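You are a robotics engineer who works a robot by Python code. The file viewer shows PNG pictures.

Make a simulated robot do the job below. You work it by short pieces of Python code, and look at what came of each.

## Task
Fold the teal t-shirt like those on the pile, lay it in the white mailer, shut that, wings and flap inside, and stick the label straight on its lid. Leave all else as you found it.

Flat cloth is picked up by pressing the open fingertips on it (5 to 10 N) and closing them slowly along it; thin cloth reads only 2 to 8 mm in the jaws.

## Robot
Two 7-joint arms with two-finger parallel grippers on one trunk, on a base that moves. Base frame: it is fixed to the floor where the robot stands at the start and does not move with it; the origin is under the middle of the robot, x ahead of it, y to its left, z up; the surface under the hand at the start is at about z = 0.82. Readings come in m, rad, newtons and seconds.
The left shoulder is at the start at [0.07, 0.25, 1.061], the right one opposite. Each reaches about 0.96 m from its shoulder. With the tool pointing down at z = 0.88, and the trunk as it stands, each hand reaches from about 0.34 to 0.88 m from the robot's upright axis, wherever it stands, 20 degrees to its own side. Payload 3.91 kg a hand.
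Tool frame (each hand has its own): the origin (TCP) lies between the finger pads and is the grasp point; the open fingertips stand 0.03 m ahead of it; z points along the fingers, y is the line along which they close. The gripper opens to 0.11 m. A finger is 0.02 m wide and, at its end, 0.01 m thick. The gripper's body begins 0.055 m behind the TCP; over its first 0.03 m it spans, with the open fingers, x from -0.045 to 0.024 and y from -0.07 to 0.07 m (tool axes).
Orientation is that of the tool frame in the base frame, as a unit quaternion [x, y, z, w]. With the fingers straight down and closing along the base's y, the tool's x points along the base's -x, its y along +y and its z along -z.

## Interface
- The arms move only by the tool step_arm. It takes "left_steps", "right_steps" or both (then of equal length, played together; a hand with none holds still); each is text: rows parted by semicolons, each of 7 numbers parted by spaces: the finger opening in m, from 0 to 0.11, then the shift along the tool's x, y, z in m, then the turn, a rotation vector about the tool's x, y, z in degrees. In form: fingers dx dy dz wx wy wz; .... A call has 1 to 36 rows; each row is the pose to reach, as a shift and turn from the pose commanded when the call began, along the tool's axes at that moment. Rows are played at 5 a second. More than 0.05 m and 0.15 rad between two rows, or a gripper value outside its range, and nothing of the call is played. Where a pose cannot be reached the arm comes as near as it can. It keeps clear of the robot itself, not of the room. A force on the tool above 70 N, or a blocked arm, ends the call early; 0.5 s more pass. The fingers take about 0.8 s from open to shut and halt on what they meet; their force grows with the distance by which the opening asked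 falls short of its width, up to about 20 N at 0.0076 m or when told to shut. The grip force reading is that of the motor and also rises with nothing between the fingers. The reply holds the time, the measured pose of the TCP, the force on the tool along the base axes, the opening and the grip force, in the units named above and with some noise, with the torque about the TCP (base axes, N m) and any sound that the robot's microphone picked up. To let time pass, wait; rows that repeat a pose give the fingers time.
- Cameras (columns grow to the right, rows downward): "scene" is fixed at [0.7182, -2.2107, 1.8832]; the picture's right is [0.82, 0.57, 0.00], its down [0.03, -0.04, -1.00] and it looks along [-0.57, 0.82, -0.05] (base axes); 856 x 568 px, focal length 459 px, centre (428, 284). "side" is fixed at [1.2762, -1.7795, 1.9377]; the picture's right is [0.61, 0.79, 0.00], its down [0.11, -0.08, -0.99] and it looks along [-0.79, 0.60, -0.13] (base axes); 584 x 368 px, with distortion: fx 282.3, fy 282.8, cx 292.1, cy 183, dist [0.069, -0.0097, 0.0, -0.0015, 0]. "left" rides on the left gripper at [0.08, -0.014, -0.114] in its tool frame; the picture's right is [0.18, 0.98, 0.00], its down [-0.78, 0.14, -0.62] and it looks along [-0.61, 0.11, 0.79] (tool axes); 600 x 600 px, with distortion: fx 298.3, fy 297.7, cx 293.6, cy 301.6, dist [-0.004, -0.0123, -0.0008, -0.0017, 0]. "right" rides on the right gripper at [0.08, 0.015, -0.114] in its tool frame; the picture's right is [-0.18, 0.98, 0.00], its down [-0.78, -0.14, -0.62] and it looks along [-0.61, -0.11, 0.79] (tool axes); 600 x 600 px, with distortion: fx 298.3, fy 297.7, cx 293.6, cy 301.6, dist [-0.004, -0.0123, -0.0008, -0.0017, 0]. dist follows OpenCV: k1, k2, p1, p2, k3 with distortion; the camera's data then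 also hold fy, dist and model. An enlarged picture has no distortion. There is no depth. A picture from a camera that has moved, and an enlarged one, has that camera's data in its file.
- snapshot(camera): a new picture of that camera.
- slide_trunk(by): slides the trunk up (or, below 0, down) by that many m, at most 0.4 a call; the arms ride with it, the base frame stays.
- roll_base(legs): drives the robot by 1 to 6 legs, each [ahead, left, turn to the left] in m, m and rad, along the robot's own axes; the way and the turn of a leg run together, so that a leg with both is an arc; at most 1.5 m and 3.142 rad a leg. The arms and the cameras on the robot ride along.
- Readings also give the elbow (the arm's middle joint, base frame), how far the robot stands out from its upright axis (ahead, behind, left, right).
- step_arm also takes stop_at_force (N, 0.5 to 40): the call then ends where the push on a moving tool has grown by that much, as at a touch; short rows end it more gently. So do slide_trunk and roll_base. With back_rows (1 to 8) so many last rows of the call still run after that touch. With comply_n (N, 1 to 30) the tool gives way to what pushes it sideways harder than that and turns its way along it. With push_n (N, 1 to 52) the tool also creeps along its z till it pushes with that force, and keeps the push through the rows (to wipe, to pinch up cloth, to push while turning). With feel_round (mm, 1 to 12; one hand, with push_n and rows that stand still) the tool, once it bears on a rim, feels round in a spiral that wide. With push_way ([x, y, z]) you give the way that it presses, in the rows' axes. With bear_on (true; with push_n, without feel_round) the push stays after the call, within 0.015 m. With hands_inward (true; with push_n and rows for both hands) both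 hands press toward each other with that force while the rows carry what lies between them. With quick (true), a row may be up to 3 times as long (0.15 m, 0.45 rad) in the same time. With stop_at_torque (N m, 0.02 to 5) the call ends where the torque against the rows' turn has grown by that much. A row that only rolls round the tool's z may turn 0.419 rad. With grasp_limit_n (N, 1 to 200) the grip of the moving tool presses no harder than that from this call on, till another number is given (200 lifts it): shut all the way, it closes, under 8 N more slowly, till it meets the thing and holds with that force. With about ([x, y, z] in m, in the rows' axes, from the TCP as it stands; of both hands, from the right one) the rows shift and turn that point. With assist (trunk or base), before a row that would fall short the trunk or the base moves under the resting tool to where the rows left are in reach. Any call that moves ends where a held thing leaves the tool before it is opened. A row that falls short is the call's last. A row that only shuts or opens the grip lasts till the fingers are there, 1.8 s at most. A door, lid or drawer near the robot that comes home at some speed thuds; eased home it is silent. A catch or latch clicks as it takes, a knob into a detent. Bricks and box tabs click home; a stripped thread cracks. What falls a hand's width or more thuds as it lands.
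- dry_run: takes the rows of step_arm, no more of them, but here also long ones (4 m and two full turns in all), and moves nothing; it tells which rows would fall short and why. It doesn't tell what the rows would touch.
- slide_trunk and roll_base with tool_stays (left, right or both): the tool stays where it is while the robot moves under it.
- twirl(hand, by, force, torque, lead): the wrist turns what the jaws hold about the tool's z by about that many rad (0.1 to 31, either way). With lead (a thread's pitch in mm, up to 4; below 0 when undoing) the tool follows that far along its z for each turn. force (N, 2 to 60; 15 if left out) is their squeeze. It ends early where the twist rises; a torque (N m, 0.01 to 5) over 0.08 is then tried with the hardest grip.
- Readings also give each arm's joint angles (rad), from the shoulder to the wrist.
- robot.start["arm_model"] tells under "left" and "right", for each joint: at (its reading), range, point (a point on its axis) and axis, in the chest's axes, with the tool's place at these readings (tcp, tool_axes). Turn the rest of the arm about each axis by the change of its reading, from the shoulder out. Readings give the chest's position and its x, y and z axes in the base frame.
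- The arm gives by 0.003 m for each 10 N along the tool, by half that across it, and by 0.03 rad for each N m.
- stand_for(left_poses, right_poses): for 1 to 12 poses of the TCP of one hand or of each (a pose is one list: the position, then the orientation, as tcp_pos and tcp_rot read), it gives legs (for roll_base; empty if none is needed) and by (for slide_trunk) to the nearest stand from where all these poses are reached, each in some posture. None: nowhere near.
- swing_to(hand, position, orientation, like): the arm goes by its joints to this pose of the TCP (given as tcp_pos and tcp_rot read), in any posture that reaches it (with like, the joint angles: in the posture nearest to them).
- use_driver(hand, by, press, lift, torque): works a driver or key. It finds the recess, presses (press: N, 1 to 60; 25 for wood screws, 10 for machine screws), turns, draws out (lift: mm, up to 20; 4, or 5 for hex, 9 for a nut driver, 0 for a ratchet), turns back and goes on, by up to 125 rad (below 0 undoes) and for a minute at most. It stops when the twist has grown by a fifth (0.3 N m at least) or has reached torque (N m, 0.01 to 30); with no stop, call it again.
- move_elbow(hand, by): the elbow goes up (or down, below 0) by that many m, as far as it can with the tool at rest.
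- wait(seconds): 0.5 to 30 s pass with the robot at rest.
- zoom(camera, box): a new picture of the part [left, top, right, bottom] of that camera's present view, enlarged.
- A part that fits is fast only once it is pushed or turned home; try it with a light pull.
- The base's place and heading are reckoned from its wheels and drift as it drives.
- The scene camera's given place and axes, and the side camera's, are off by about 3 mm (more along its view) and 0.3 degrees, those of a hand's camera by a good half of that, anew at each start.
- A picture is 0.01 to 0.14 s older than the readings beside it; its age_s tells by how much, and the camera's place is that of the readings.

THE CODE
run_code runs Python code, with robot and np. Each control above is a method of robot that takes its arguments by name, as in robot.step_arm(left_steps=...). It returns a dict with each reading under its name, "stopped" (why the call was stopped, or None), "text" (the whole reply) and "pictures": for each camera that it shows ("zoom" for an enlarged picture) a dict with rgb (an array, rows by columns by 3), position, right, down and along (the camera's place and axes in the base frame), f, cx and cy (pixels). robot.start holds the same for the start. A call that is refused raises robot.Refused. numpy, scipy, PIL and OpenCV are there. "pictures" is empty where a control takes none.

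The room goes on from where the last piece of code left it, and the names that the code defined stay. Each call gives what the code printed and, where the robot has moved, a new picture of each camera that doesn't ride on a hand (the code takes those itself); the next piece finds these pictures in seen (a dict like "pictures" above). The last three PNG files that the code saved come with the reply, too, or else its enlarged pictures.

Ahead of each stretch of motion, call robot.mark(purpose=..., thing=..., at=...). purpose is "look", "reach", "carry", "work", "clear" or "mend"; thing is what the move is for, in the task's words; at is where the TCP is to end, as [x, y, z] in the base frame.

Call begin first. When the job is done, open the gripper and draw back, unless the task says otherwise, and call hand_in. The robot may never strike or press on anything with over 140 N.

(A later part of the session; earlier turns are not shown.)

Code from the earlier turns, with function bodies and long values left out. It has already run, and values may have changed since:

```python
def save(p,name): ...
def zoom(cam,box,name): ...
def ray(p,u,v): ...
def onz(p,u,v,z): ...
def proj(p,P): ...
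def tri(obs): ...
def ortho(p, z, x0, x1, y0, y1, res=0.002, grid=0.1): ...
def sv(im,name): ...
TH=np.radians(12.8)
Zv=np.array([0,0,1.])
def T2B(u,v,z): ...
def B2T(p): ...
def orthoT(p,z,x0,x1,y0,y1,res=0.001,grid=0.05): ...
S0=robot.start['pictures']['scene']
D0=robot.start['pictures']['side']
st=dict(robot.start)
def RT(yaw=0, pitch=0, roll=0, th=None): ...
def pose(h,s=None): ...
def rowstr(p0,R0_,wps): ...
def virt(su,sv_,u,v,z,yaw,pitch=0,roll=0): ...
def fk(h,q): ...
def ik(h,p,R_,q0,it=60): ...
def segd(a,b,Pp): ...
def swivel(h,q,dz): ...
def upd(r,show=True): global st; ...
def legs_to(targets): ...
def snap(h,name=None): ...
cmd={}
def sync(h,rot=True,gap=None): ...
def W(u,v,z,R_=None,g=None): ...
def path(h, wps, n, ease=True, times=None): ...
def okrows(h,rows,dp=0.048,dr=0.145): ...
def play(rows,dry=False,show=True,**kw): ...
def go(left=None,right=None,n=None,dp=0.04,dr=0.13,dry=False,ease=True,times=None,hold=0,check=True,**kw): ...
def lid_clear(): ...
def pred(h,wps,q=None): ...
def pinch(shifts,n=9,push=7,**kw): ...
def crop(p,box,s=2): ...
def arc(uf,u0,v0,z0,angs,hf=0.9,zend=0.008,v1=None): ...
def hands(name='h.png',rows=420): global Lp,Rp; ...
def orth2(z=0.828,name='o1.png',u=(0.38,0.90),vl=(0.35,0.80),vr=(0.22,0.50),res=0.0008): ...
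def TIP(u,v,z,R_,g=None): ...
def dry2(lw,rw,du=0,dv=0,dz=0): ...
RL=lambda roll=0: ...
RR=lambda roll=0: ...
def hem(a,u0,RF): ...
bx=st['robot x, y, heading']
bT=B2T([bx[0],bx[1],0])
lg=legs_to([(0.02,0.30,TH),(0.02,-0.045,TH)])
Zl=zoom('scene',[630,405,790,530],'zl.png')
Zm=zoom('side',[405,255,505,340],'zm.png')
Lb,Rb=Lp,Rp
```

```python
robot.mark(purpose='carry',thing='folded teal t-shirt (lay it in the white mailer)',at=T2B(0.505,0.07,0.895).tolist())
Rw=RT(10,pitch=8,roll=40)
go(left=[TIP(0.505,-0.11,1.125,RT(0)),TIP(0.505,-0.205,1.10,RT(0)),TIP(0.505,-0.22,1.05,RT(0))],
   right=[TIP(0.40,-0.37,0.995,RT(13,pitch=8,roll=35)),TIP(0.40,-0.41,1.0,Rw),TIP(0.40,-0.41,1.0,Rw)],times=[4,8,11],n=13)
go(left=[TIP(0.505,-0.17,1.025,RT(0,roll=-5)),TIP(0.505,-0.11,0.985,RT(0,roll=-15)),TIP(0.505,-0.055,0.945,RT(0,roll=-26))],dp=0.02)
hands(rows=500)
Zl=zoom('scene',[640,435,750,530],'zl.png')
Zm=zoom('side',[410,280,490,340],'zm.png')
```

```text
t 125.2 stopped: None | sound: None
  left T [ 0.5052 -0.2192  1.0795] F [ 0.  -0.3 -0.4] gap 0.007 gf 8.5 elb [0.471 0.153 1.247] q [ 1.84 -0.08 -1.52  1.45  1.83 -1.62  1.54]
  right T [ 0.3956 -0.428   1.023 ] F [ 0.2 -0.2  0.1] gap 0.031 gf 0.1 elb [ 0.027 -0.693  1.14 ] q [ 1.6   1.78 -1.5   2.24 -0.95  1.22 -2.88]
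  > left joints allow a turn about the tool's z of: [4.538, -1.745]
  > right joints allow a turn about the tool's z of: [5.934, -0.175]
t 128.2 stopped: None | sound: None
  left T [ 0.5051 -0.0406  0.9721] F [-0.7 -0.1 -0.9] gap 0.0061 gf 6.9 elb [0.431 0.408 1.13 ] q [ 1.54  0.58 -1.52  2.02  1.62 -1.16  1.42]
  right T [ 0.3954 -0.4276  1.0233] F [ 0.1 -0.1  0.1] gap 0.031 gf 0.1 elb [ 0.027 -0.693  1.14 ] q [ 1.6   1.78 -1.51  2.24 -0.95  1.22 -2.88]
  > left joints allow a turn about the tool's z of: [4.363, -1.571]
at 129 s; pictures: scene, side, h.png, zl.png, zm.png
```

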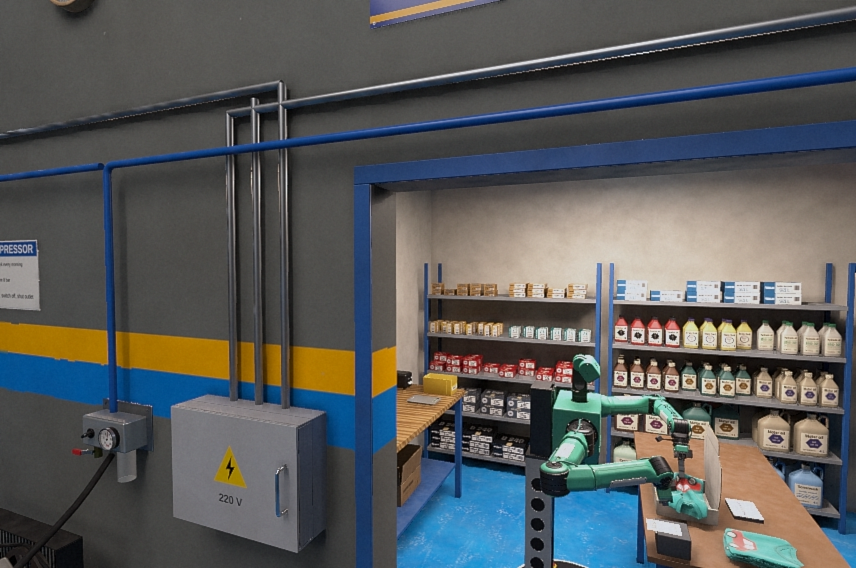

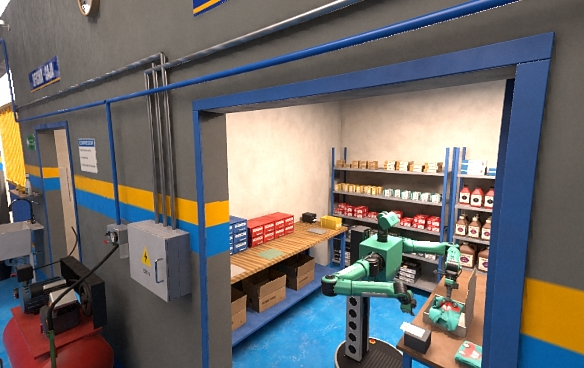

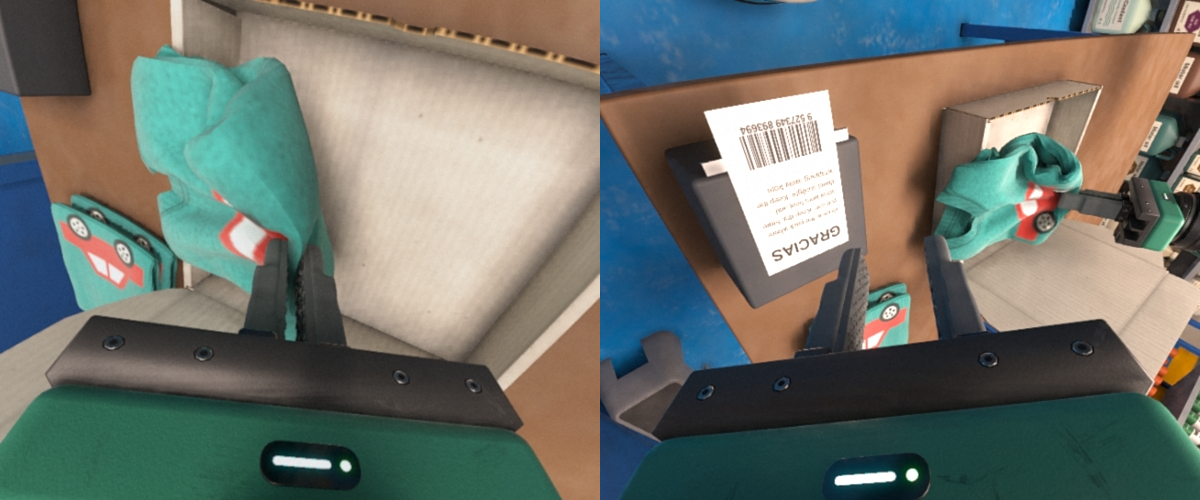

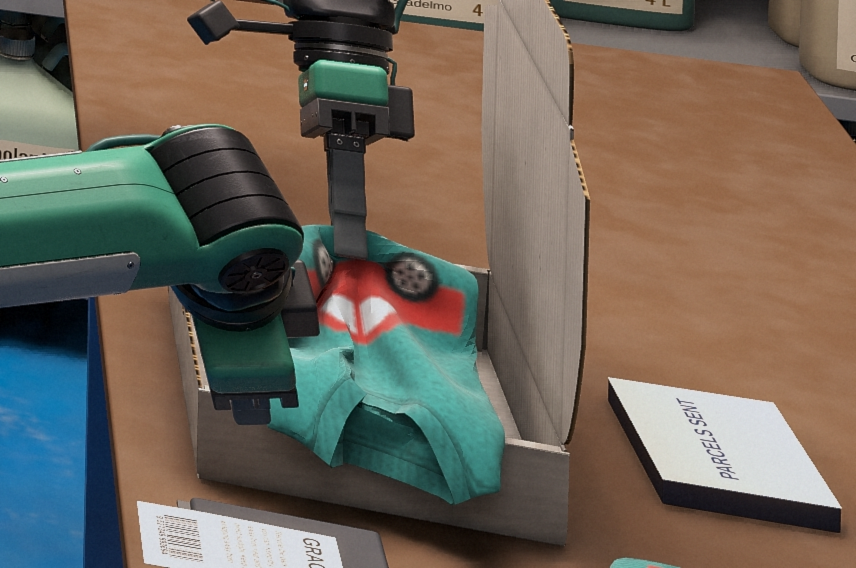

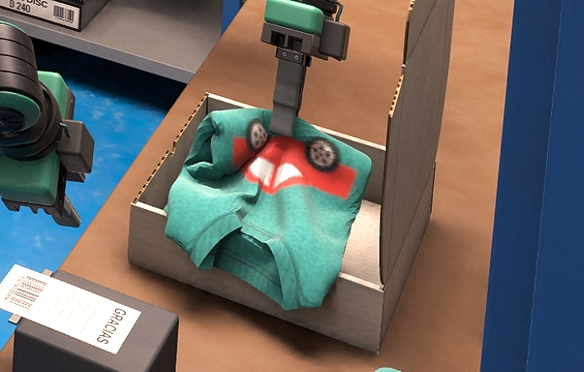

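```python
go(left=[TIP(0.507,-0.015,0.922,RT(0,roll=-35)),TIP(0.51,0.02,0.90,RT(0,roll=-43)),TIP(0.512,0.048,0.886,RT(0,roll=-48))],dp=0.016)
hands(rows=500)
Zl=zoom('scene',[640,445,750,530],'zl.png')
Zm=zoom('side',[410,285,490,345],'zm.png')
```

```text
t 131.9 stopped: None | sound: None
  left T [0.5127 0.0714 0.9064] F [-1.3 -0.2 -1.5] gap 0.0048 gf 20.3 elb [0.311 0.524 1.059] q [ 1.22  0.98 -1.43  2.05  1.85 -0.83  0.83]
  right T [ 0.3956 -0.4277  1.0232] F [ 0.1 -0.2  0.3] gap 0.031 gf 0.0 elb [ 0.027 -0.693  1.139] q [ 1.6   1.78 -1.5   2.24 -0.95  1.22 -2.88]
  > left joints allow a turn about the tool's z of: [3.84, -2.269]
at 132 s; pictures: scene, side, h.png, zl.png, zm.png
```

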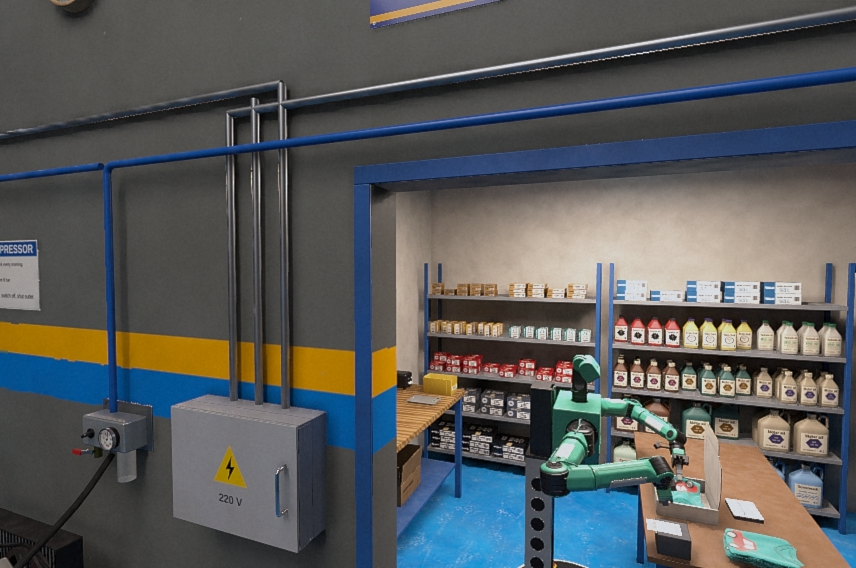

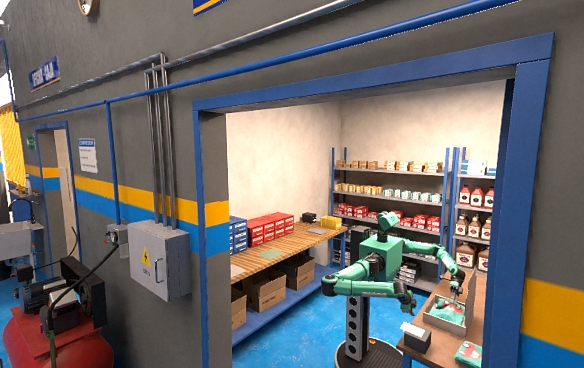

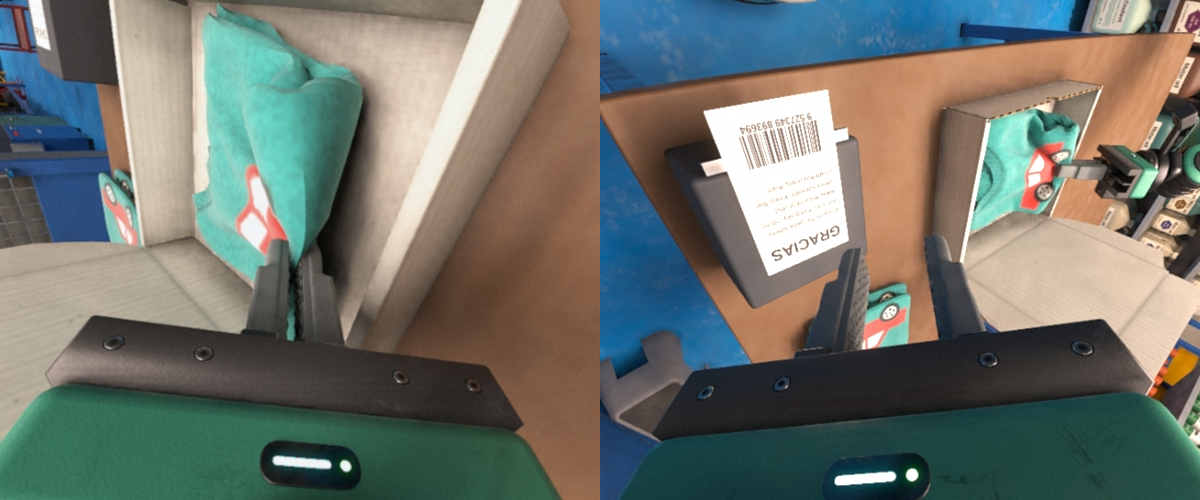

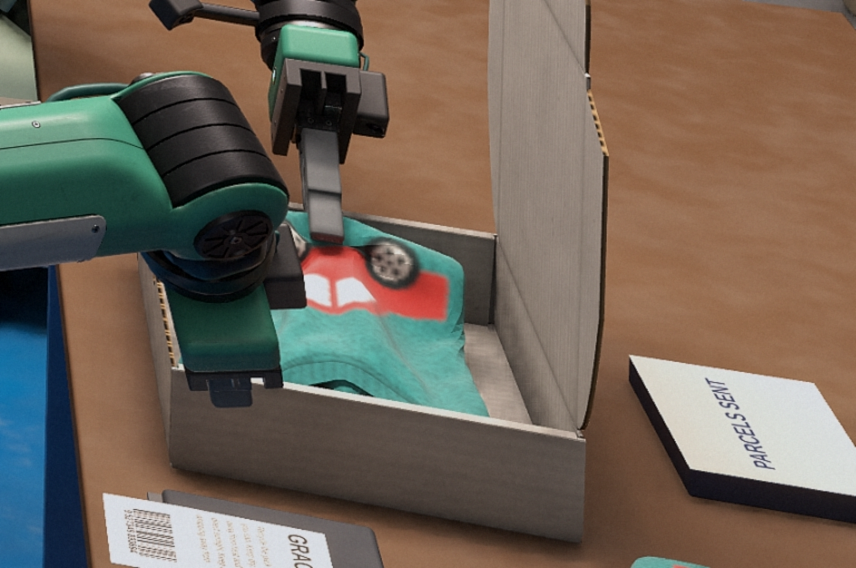

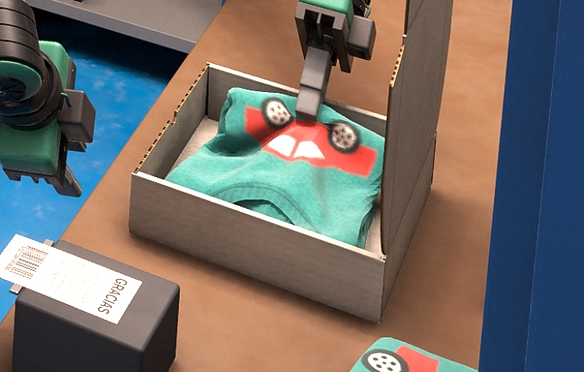

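```python
sv(np.hstack([orthoT(Lp,0.832,0.36,0.68,-0.22,0.14,0.0007),orthoT(Rp,0.845,0.36,0.68,-0.22,0.14,0.0007)]),'o1.png')
a=zoom('left',[150,0,420,280],'za.png')
a=zoom('right',[350,80,510,240],'zb.png')
```

```text
at 132 s; pictures: o1.png, za.png, zb.png
```

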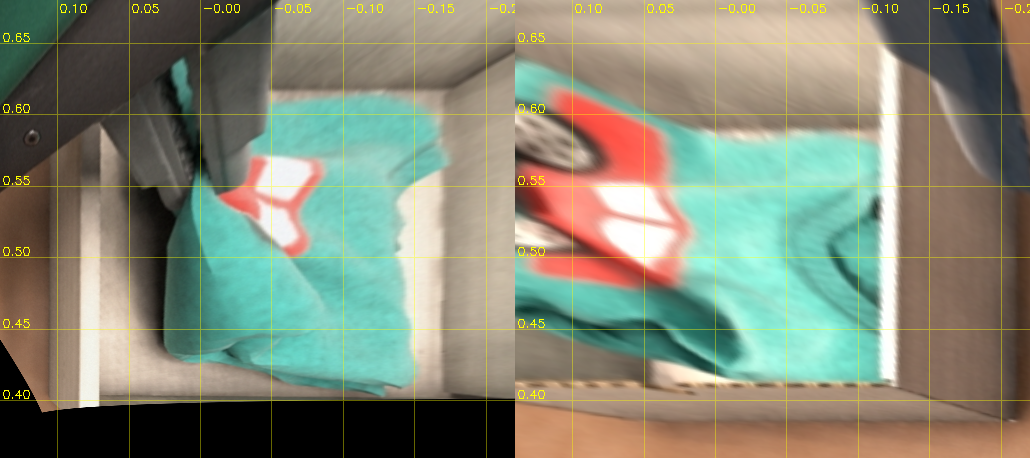

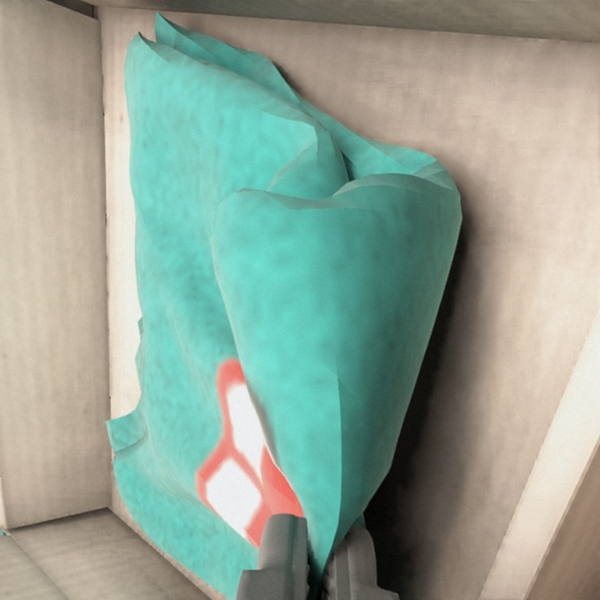

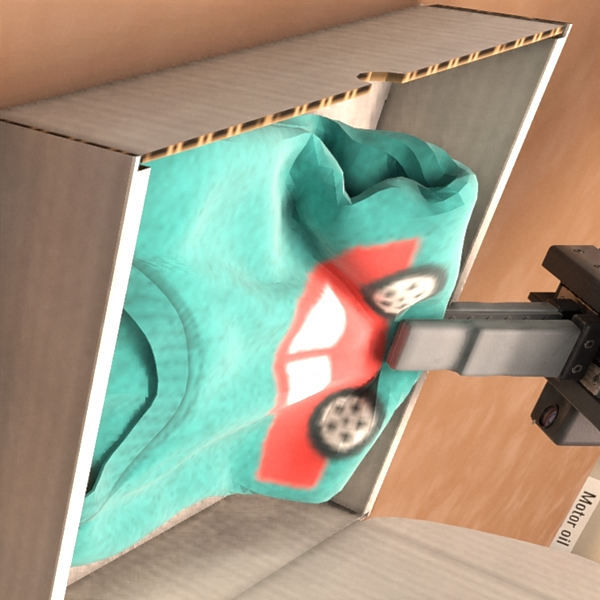

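```python
R48=RT(0,roll=-50); yy=B2T(R48.apply([0,1,0])); print(yy)
go(left=[TIP(0.516,0.059,0.886,R48)],n=3)
robot.mark(purpose='clear',thing='folded teal t-shirt (let go in the mailer)',at=T2B(0.50,0.08,1.03).tolist())
c=np.array([0.516,0.059,0.886])-0.009*yy
go(left=[TIP(*c,R48,0.024),TIP(*(c+[0,0.028,0.026]),R48,0.026),TIP(0.505,0.08,0.99,RT(0,roll=-28),0.03)],times=[3,6,11],n=11,ease=False)
hands(rows=500)
Zm=zoom('side',[410,285,490,345],'zm.png')
sv(orthoT(Lp,0.845,0.36,0.68,-0.22,0.14,0.0006),'o1.png')
```

```text
[-0.      0.6428 -0.766 ]
t 132.9 stopped: None | sound: None
  left T [0.5157 0.0836 0.9046] F [-1.5  0.1 -1.7] gap 0.0048 gf 20.4 elb [0.299 0.531 1.055] q [ 1.18  1.01 -1.4   2.03  1.91 -0.81  0.74]
  right T [ 0.3954 -0.4275  1.0233] F [-0.  -0.2  0.2] gap 0.031 gf 0.0 elb [ 0.027 -0.693  1.139] q [ 1.6   1.78 -1.5   2.24 -0.95  1.22 -2.88]
  > left joints allow a turn about the tool's z of: [3.84, -2.967]
t 136.2 stopped: None | sound: None
  left T [0.5049 0.0948 1.0157] F [-0.8  0.3 -0.7] gap 0.0298 gf 0.1 elb [0.338 0.514 1.134] q [ 1.53  0.94 -1.4   2.11  1.82 -1.25  1.15]
  right T [ 0.3955 -0.4275  1.0232] F [-0.  -0.1  0.2] gap 0.031 gf 0.0 elb [ 0.027 -0.693  1.14 ] q [ 1.6   1.78 -1.51  2.24 -0.95  1.22 -2.88]
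  > left joints allow a turn about the tool's z of: [4.189, -1.92]
at 136 s; pictures: scene, side, h.png, zm.png, o1.png
```

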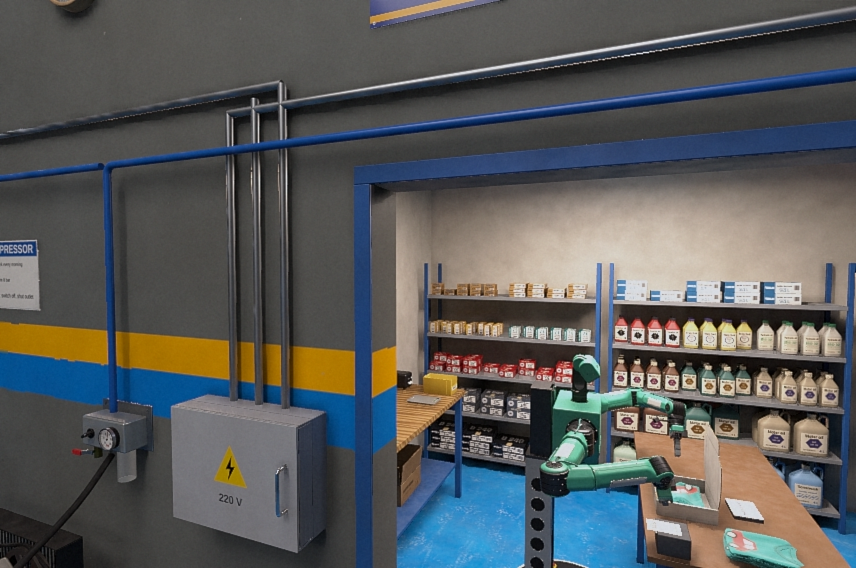

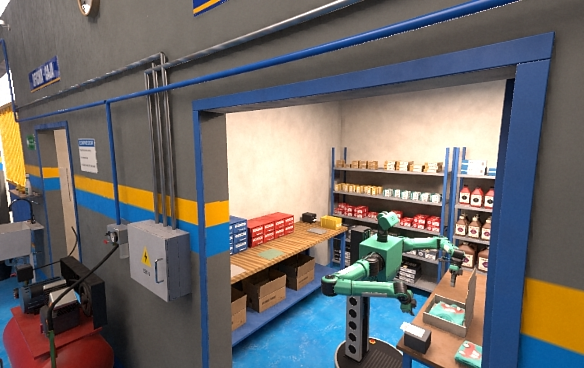

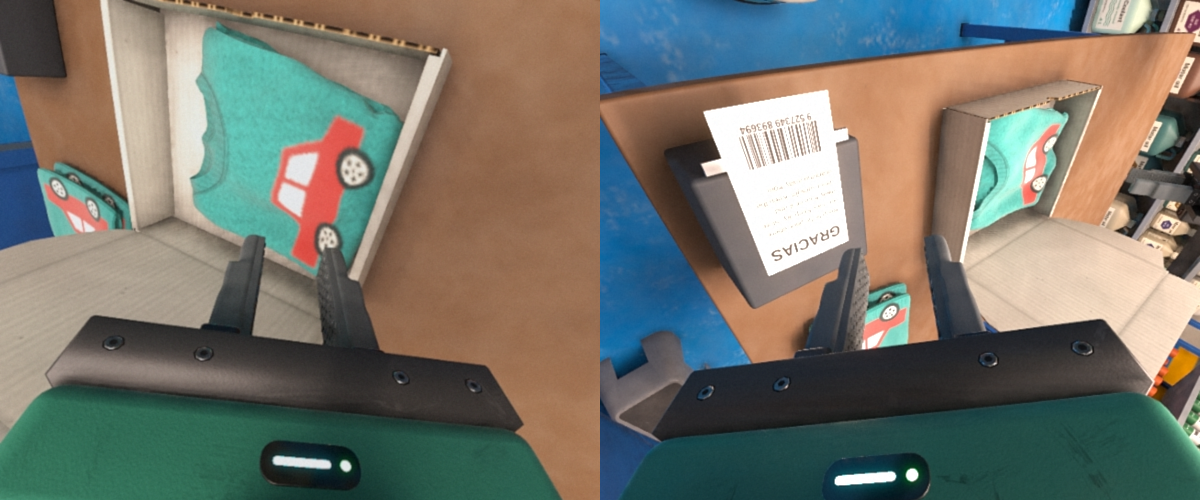

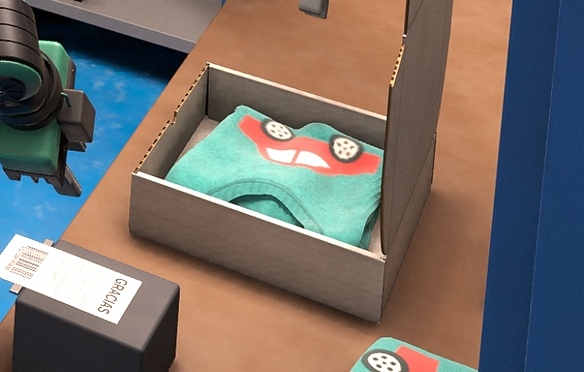

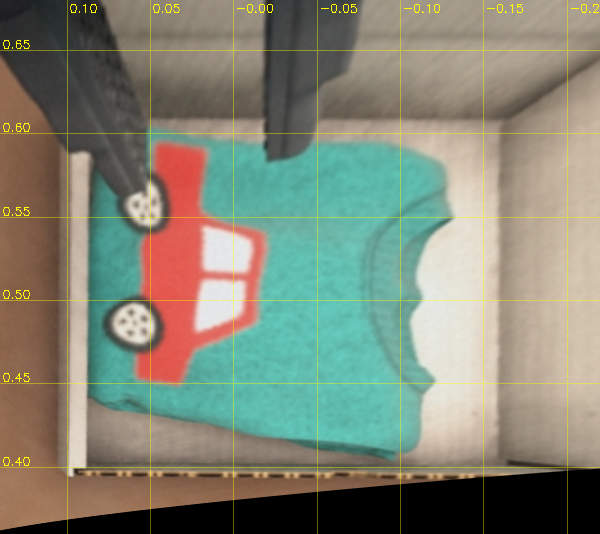

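```python
Za1=zoom('left',[300,20,460,180],'za.png')
Zb1=zoom('right',[400,75,510,185],'zb.png')
Zc1=zoom('scene',[655,470,720,513],'zc.png')
```

```text
at 136 s; pictures: za.png, zb.png, zc.png
```

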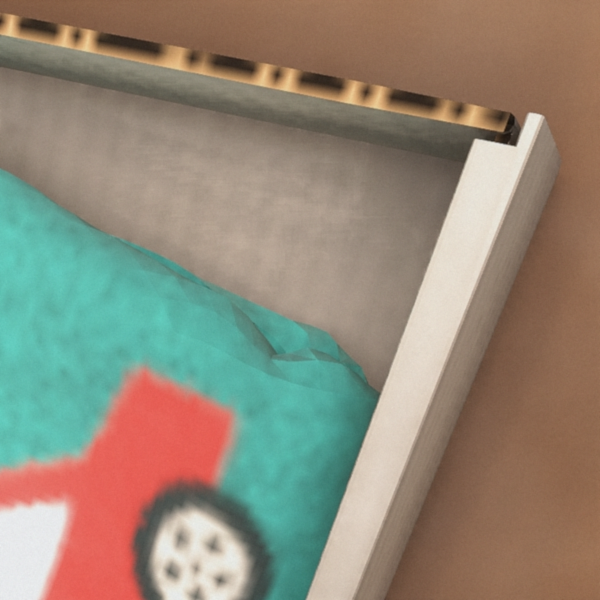

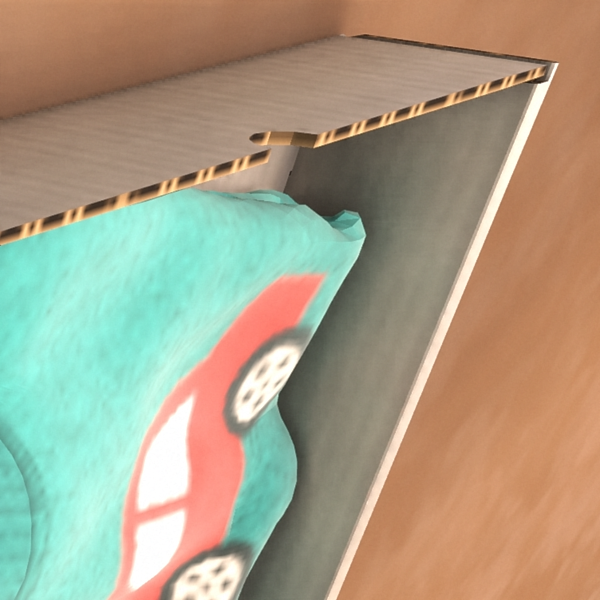

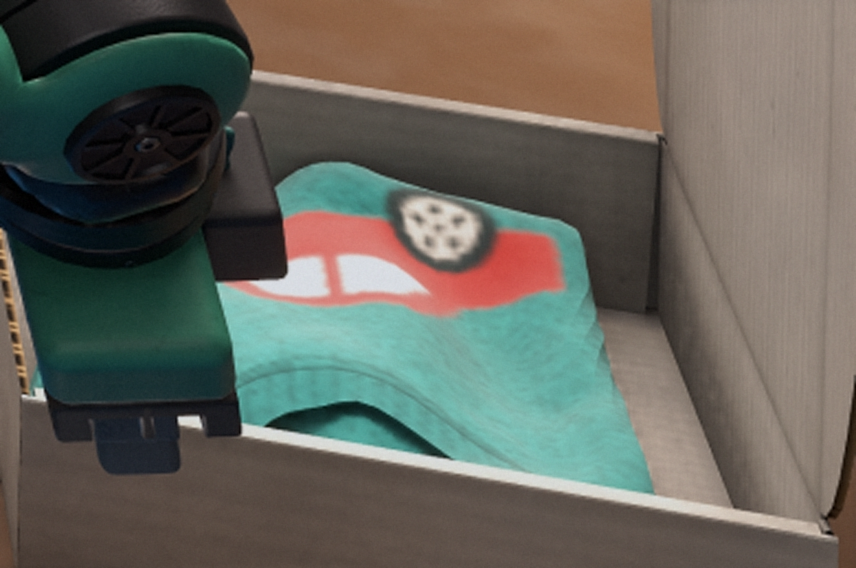

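```python
print(B2T(tri([(Za1,200,565),(Zb1,265,383)])[0]))
robot.mark(purpose='work',thing='folded teal t-shirt (slide it to the middle of the mailer)',at=T2B(0.515,-0.024,0.865).tolist())
go(left=[TIP(0.512,0.015,0.92,RT(-3,roll=-6),0.10),TIP(0.513,-0.005,0.85,RT(-3),0.10)],dp=0.03)
play({'left':[tuple(cmd['left'])]*8},push_n=3)
p0=cmd['left'][0].copy()
rows=path('left',[(p0+T2B(0.002,-0.019,0),RT(3.5),0.10)],7)
play({'left':rows},push_n=3)
hands(rows=500)
Zm=zoom('side',[410,285,490,345],'zm.png')
```

```text
[0.4816 0.0632 0.8515]
t 138.2 stopped: None | sound: None
  left T [ 0.5125 -0.0045  0.8796] F [0.  0.1 0.3] gap 0.0995 gf 0.1 elb [0.455 0.36  1.123] q [ 1.53  0.45 -1.71  1.92  1.48 -1.43  1.42]
  right T [ 0.3953 -0.4276  1.0232] F [ 0.  -0.4  0.1] gap 0.031 gf 0.0 elb [ 0.027 -0.693  1.14 ] q [ 1.6   1.78 -1.5   2.24 -0.95  1.22 -2.88]
  > left joints allow a turn about the tool's z of: [4.363, -1.571]
t 140.1 stopped: None | sound: None
  left T [ 0.5134 -0.0053  0.8726] F [ 0.1 -0.1  0.8] gap 0.0995 gf 0.1 elb [0.455 0.359 1.119] q [ 1.52  0.45 -1.72  1.92  1.47 -1.42  1.42]
  right T [ 0.3954 -0.4279  1.0231] F [-0.2 -0.3  0.2] gap 0.031 gf 0.0 elb [ 0.027 -0.693  1.14 ] q [ 1.6   1.78 -1.5   2.24 -0.95  1.22 -2.88]
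  > left joints allow a turn about the tool's z of: [4.363, -1.571]
t 141.9 stopped: None | sound: None
  left T [ 0.5153 -0.0247  0.8685] F [0.  0.2 0.8] gap 0.0995 gf 0.1 elb [0.462 0.34  1.113] q [ 1.5   0.4  -1.71  1.88  1.46 -1.43  1.55]
  right T [ 0.3956 -0.4281  1.023 ] F [-0.1 -0.3  0. ] gap 0.031 gf 0.1 elb [ 0.027 -0.693  1.14 ] q [ 1.6   1.78 -1.5   2.24 -0.95  1.22 -2.88]
  > left joints allow a turn about the tool's z of: [4.538, -1.396]
at 142 s; pictures: scene, side, h.png, zm.png
```

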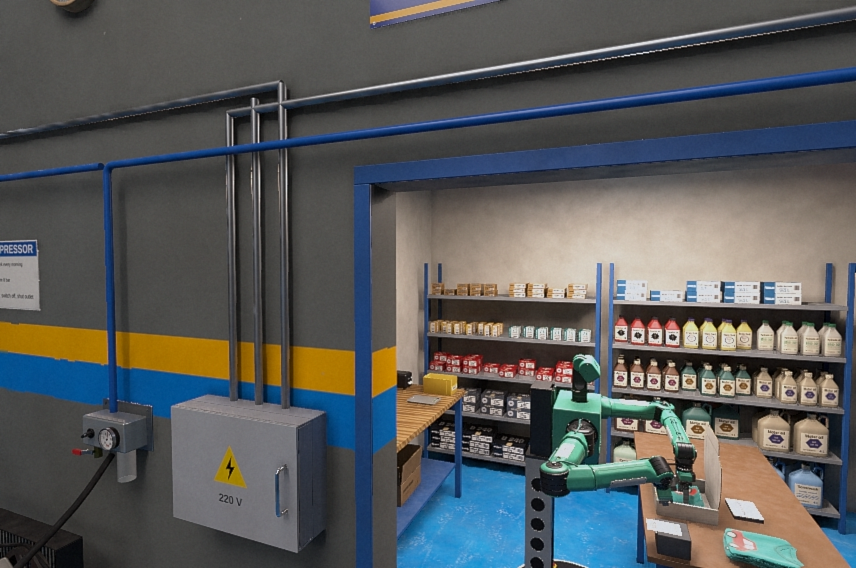

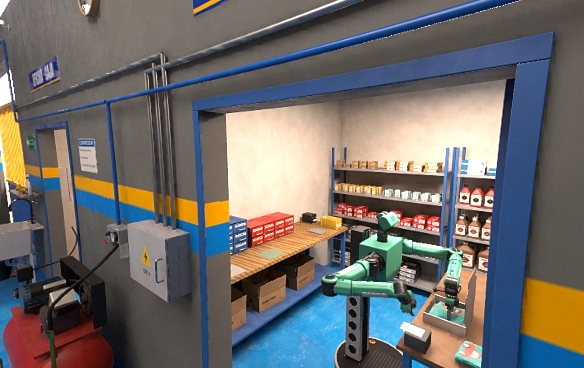

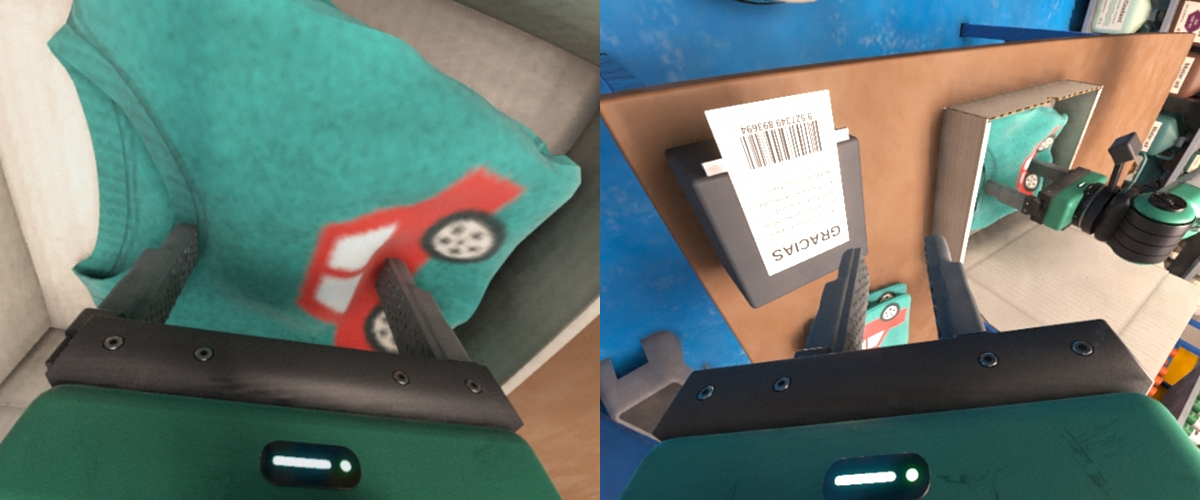

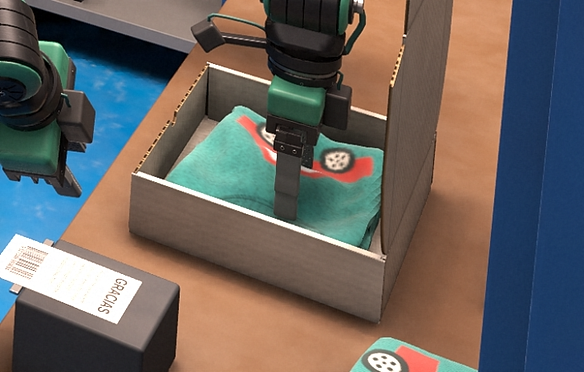

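```python
sv(np.hstack([orthoT(Lp,0.83,0.36,0.68,-0.22,0.14,0.0006),orthoT(Lp,0.85,0.36,0.68,-0.22,0.14,0.0006)]),'o1.png')
a=zoom('right',[400,75,510,185],'zb.png')
```

```text
at 142 s; pictures: o1.png, zb.png
```

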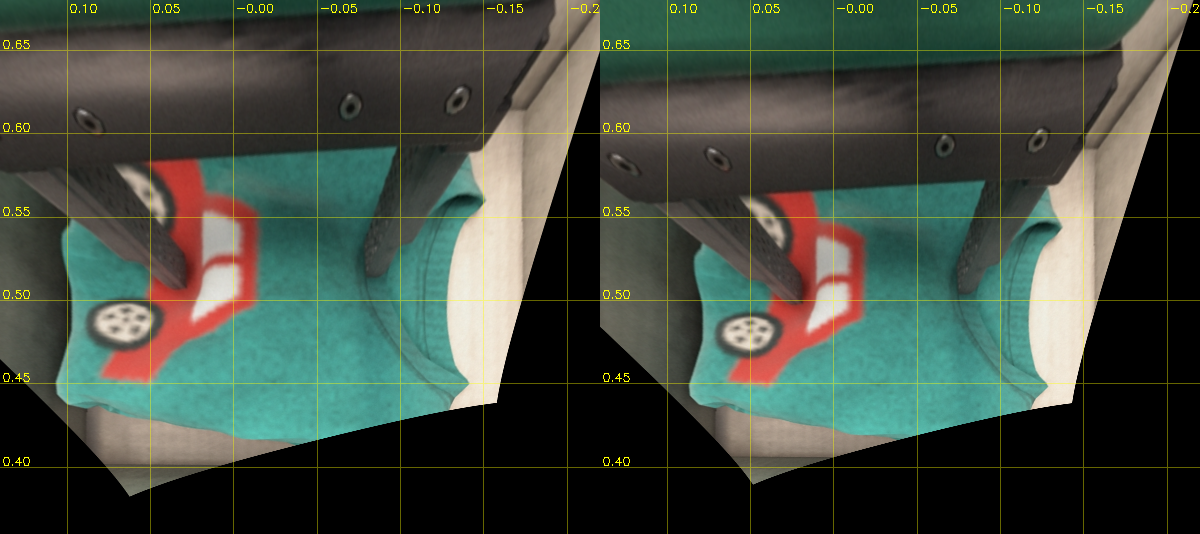

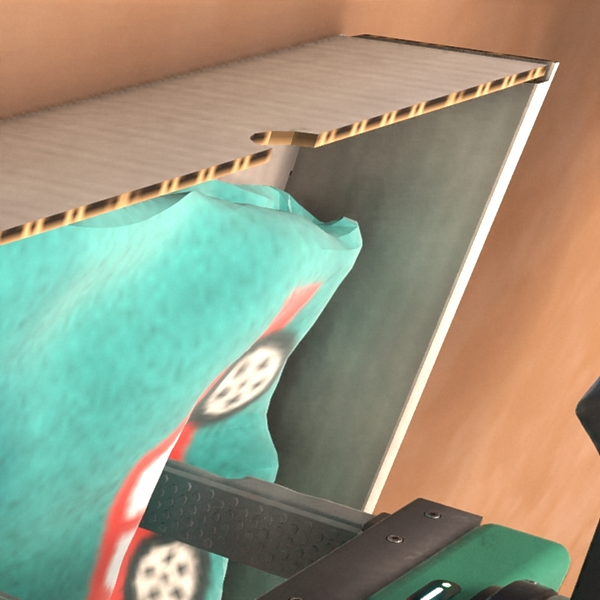

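```python
p0=cmd['left'][0].copy()
rows=path('left',[(p0-0.009*Zv,None,0.10)],4)
play({'left':rows},stop_at_force=3)
p0=cmd['left'][0].copy()
rows=path('left',[(p0+T2B(0.002,-0.011,-0.0008),RT(7.5),0.10)],5)
play({'left':rows})
robot.mark(purpose='clear',thing='folded teal t-shirt',at=T2B(0.49,0.02,1.03).tolist())
go(left=[TIP(0.515,-0.035,0.88,RT(7),0.10),TIP(0.49,0.01,1.0,RT(0,pitch=5,roll=-8),0.06)],dp=0.03)
hands(rows=500)
Zm=zoom('side',[410,285,490,345],'zm.png')
sv(np.hstack([orthoT(Lp,0.83,0.36,0.68,-0.22,0.14,0.0006),orthoT(Lp,0.85,0.36,0.68,-0.22,0.14,0.0006)]),'o1.png')
```

```text
t 143.5 stopped: stopped in row 4 (left hand): the force on the tool changed by as much as was asked; the commanded pose now lies on the row's line, as far along as the tool got | sound: None
  left T [ 0.515  -0.0245  0.8643] F [-0.2 -0.3  2. ] gap 0.0995 gf 0.1 elb [0.462 0.34  1.11 ] q [ 1.5   0.4  -1.71  1.87  1.45 -1.43  1.55]
  right T [ 0.3954 -0.4279  1.0231] F [-0.1 -0.2  0.2] gap 0.031 gf 0.0 elb [ 0.027 -0.693  1.14 ] q [ 1.6   1.78 -1.5   2.24 -0.95  1.22 -2.88]
  > left joints allow a turn about the tool's z of: [4.538, -1.396]
  > stopped in row 4 (left hand): the force on the tool changed by as much as was asked; the commanded pose now lies on the row's line, as far along as the tool got
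t 144.9 stopped: None | sound: None
  left T [ 0.5169 -0.035   0.8639] F [0.3 1.3 2.6] gap 0.0995 gf 0.6 elb [0.466 0.33  1.108] q [ 1.49  0.37 -1.7   1.85  1.45 -1.43  1.62]
  right T [ 0.3954 -0.4277  1.0232] F [-0.  -0.1  0.1] gap 0.031 gf 0.0 elb [ 0.027 -0.693  1.14 ] q [ 1.6   1.78 -1.5   2.24 -0.95  1.22 -2.88]
  > left joints allow a turn about the tool's z of: [4.538, -1.396]
t 146.8 stopped: None | sound: None
  left T [0.4866 0.0146 1.0288] F [ 0.2 -0.1 -0.5] gap 0.0605 gf 0.0 elb [0.427 0.409 1.181] q [ 1.68  0.59 -1.48  2.1   1.65 -1.51  1.52]
  right T [ 0.3952 -0.4278  1.0233] F [-0.1 -0.4  0.1] gap 0.031 gf 0.0 elb [ 0.027 -0.693  1.141] q [ 1.6   1.78 -1.51  2.24 -0.95  1.21 -2.88]
  > left joints allow a turn about the tool's z of: [4.363, -1.396]
at 147 s; pictures: scene, side, h.png, zm.png, o1.png
```

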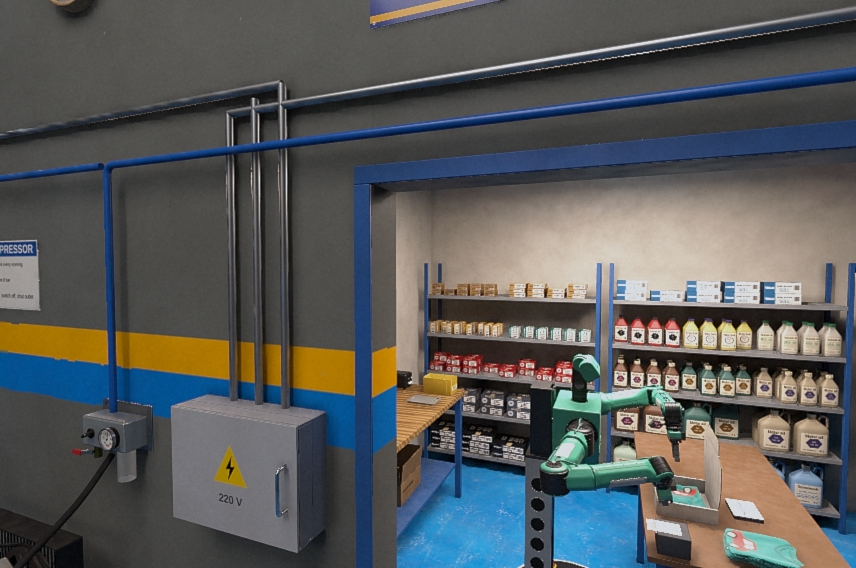

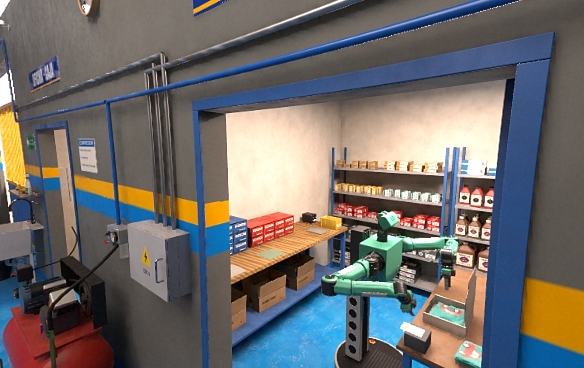

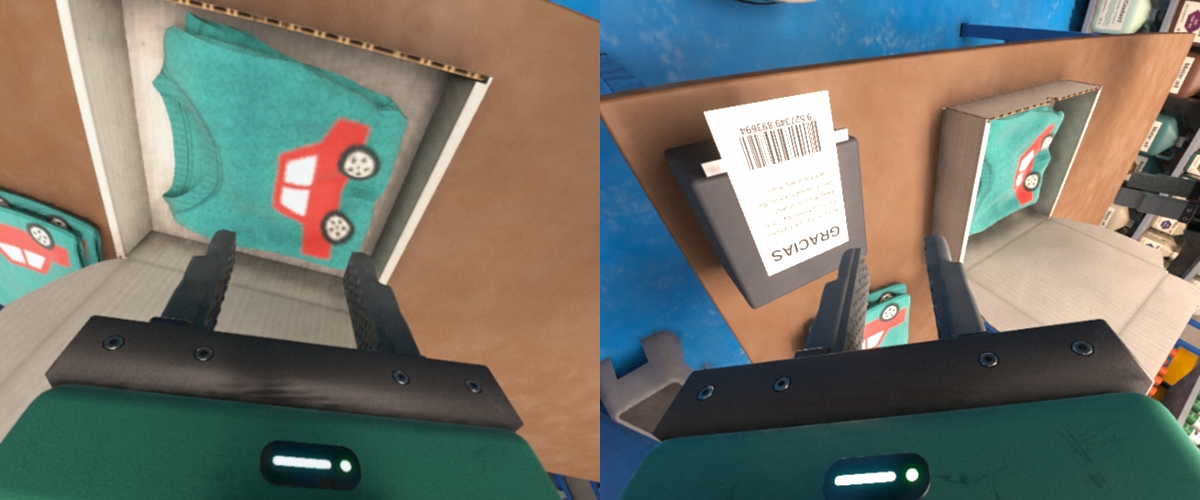

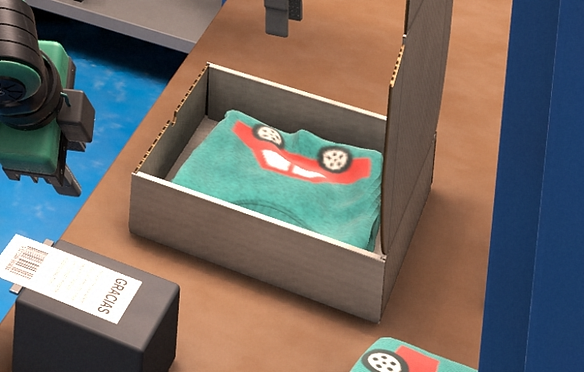

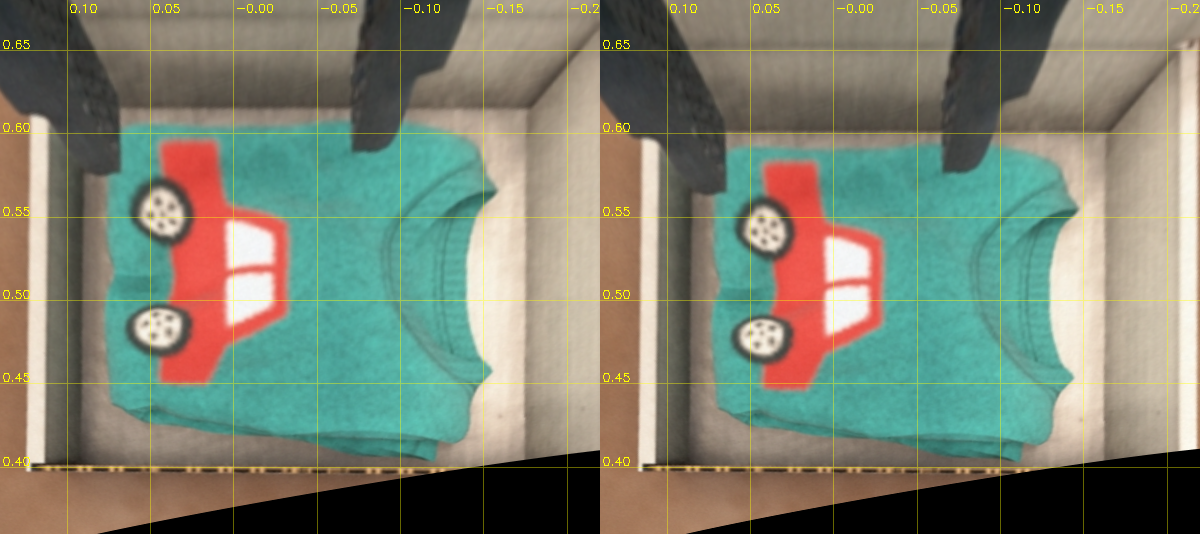

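```python
def orthoU(p,u,z0,z1,v0,v1,res=0.0008,grid=0.05):
    q=dict(p)
    for k in ['position','right','down','along']:
        a=B2T(p[k]); q[k]=np.array([a[2],a[1],-a[0]])
    return ortho(q,-u,z0,z1,v0,v1,res,grid)
Rz=zoom('right',[330,180,600,450],'zb.png')
sv(np.hstack([orthoU(Lb,0.619,0.8,1.2,-0.28,0.2),orthoU(Rp,0.621,0.8,1.2,-0.28,0.2)]),'o1.png')
Zs=zoom('scene',[680,415,740,530],'zs.png')
```

```text
at 147 s; pictures: zb.png, o1.png, zs.png
```

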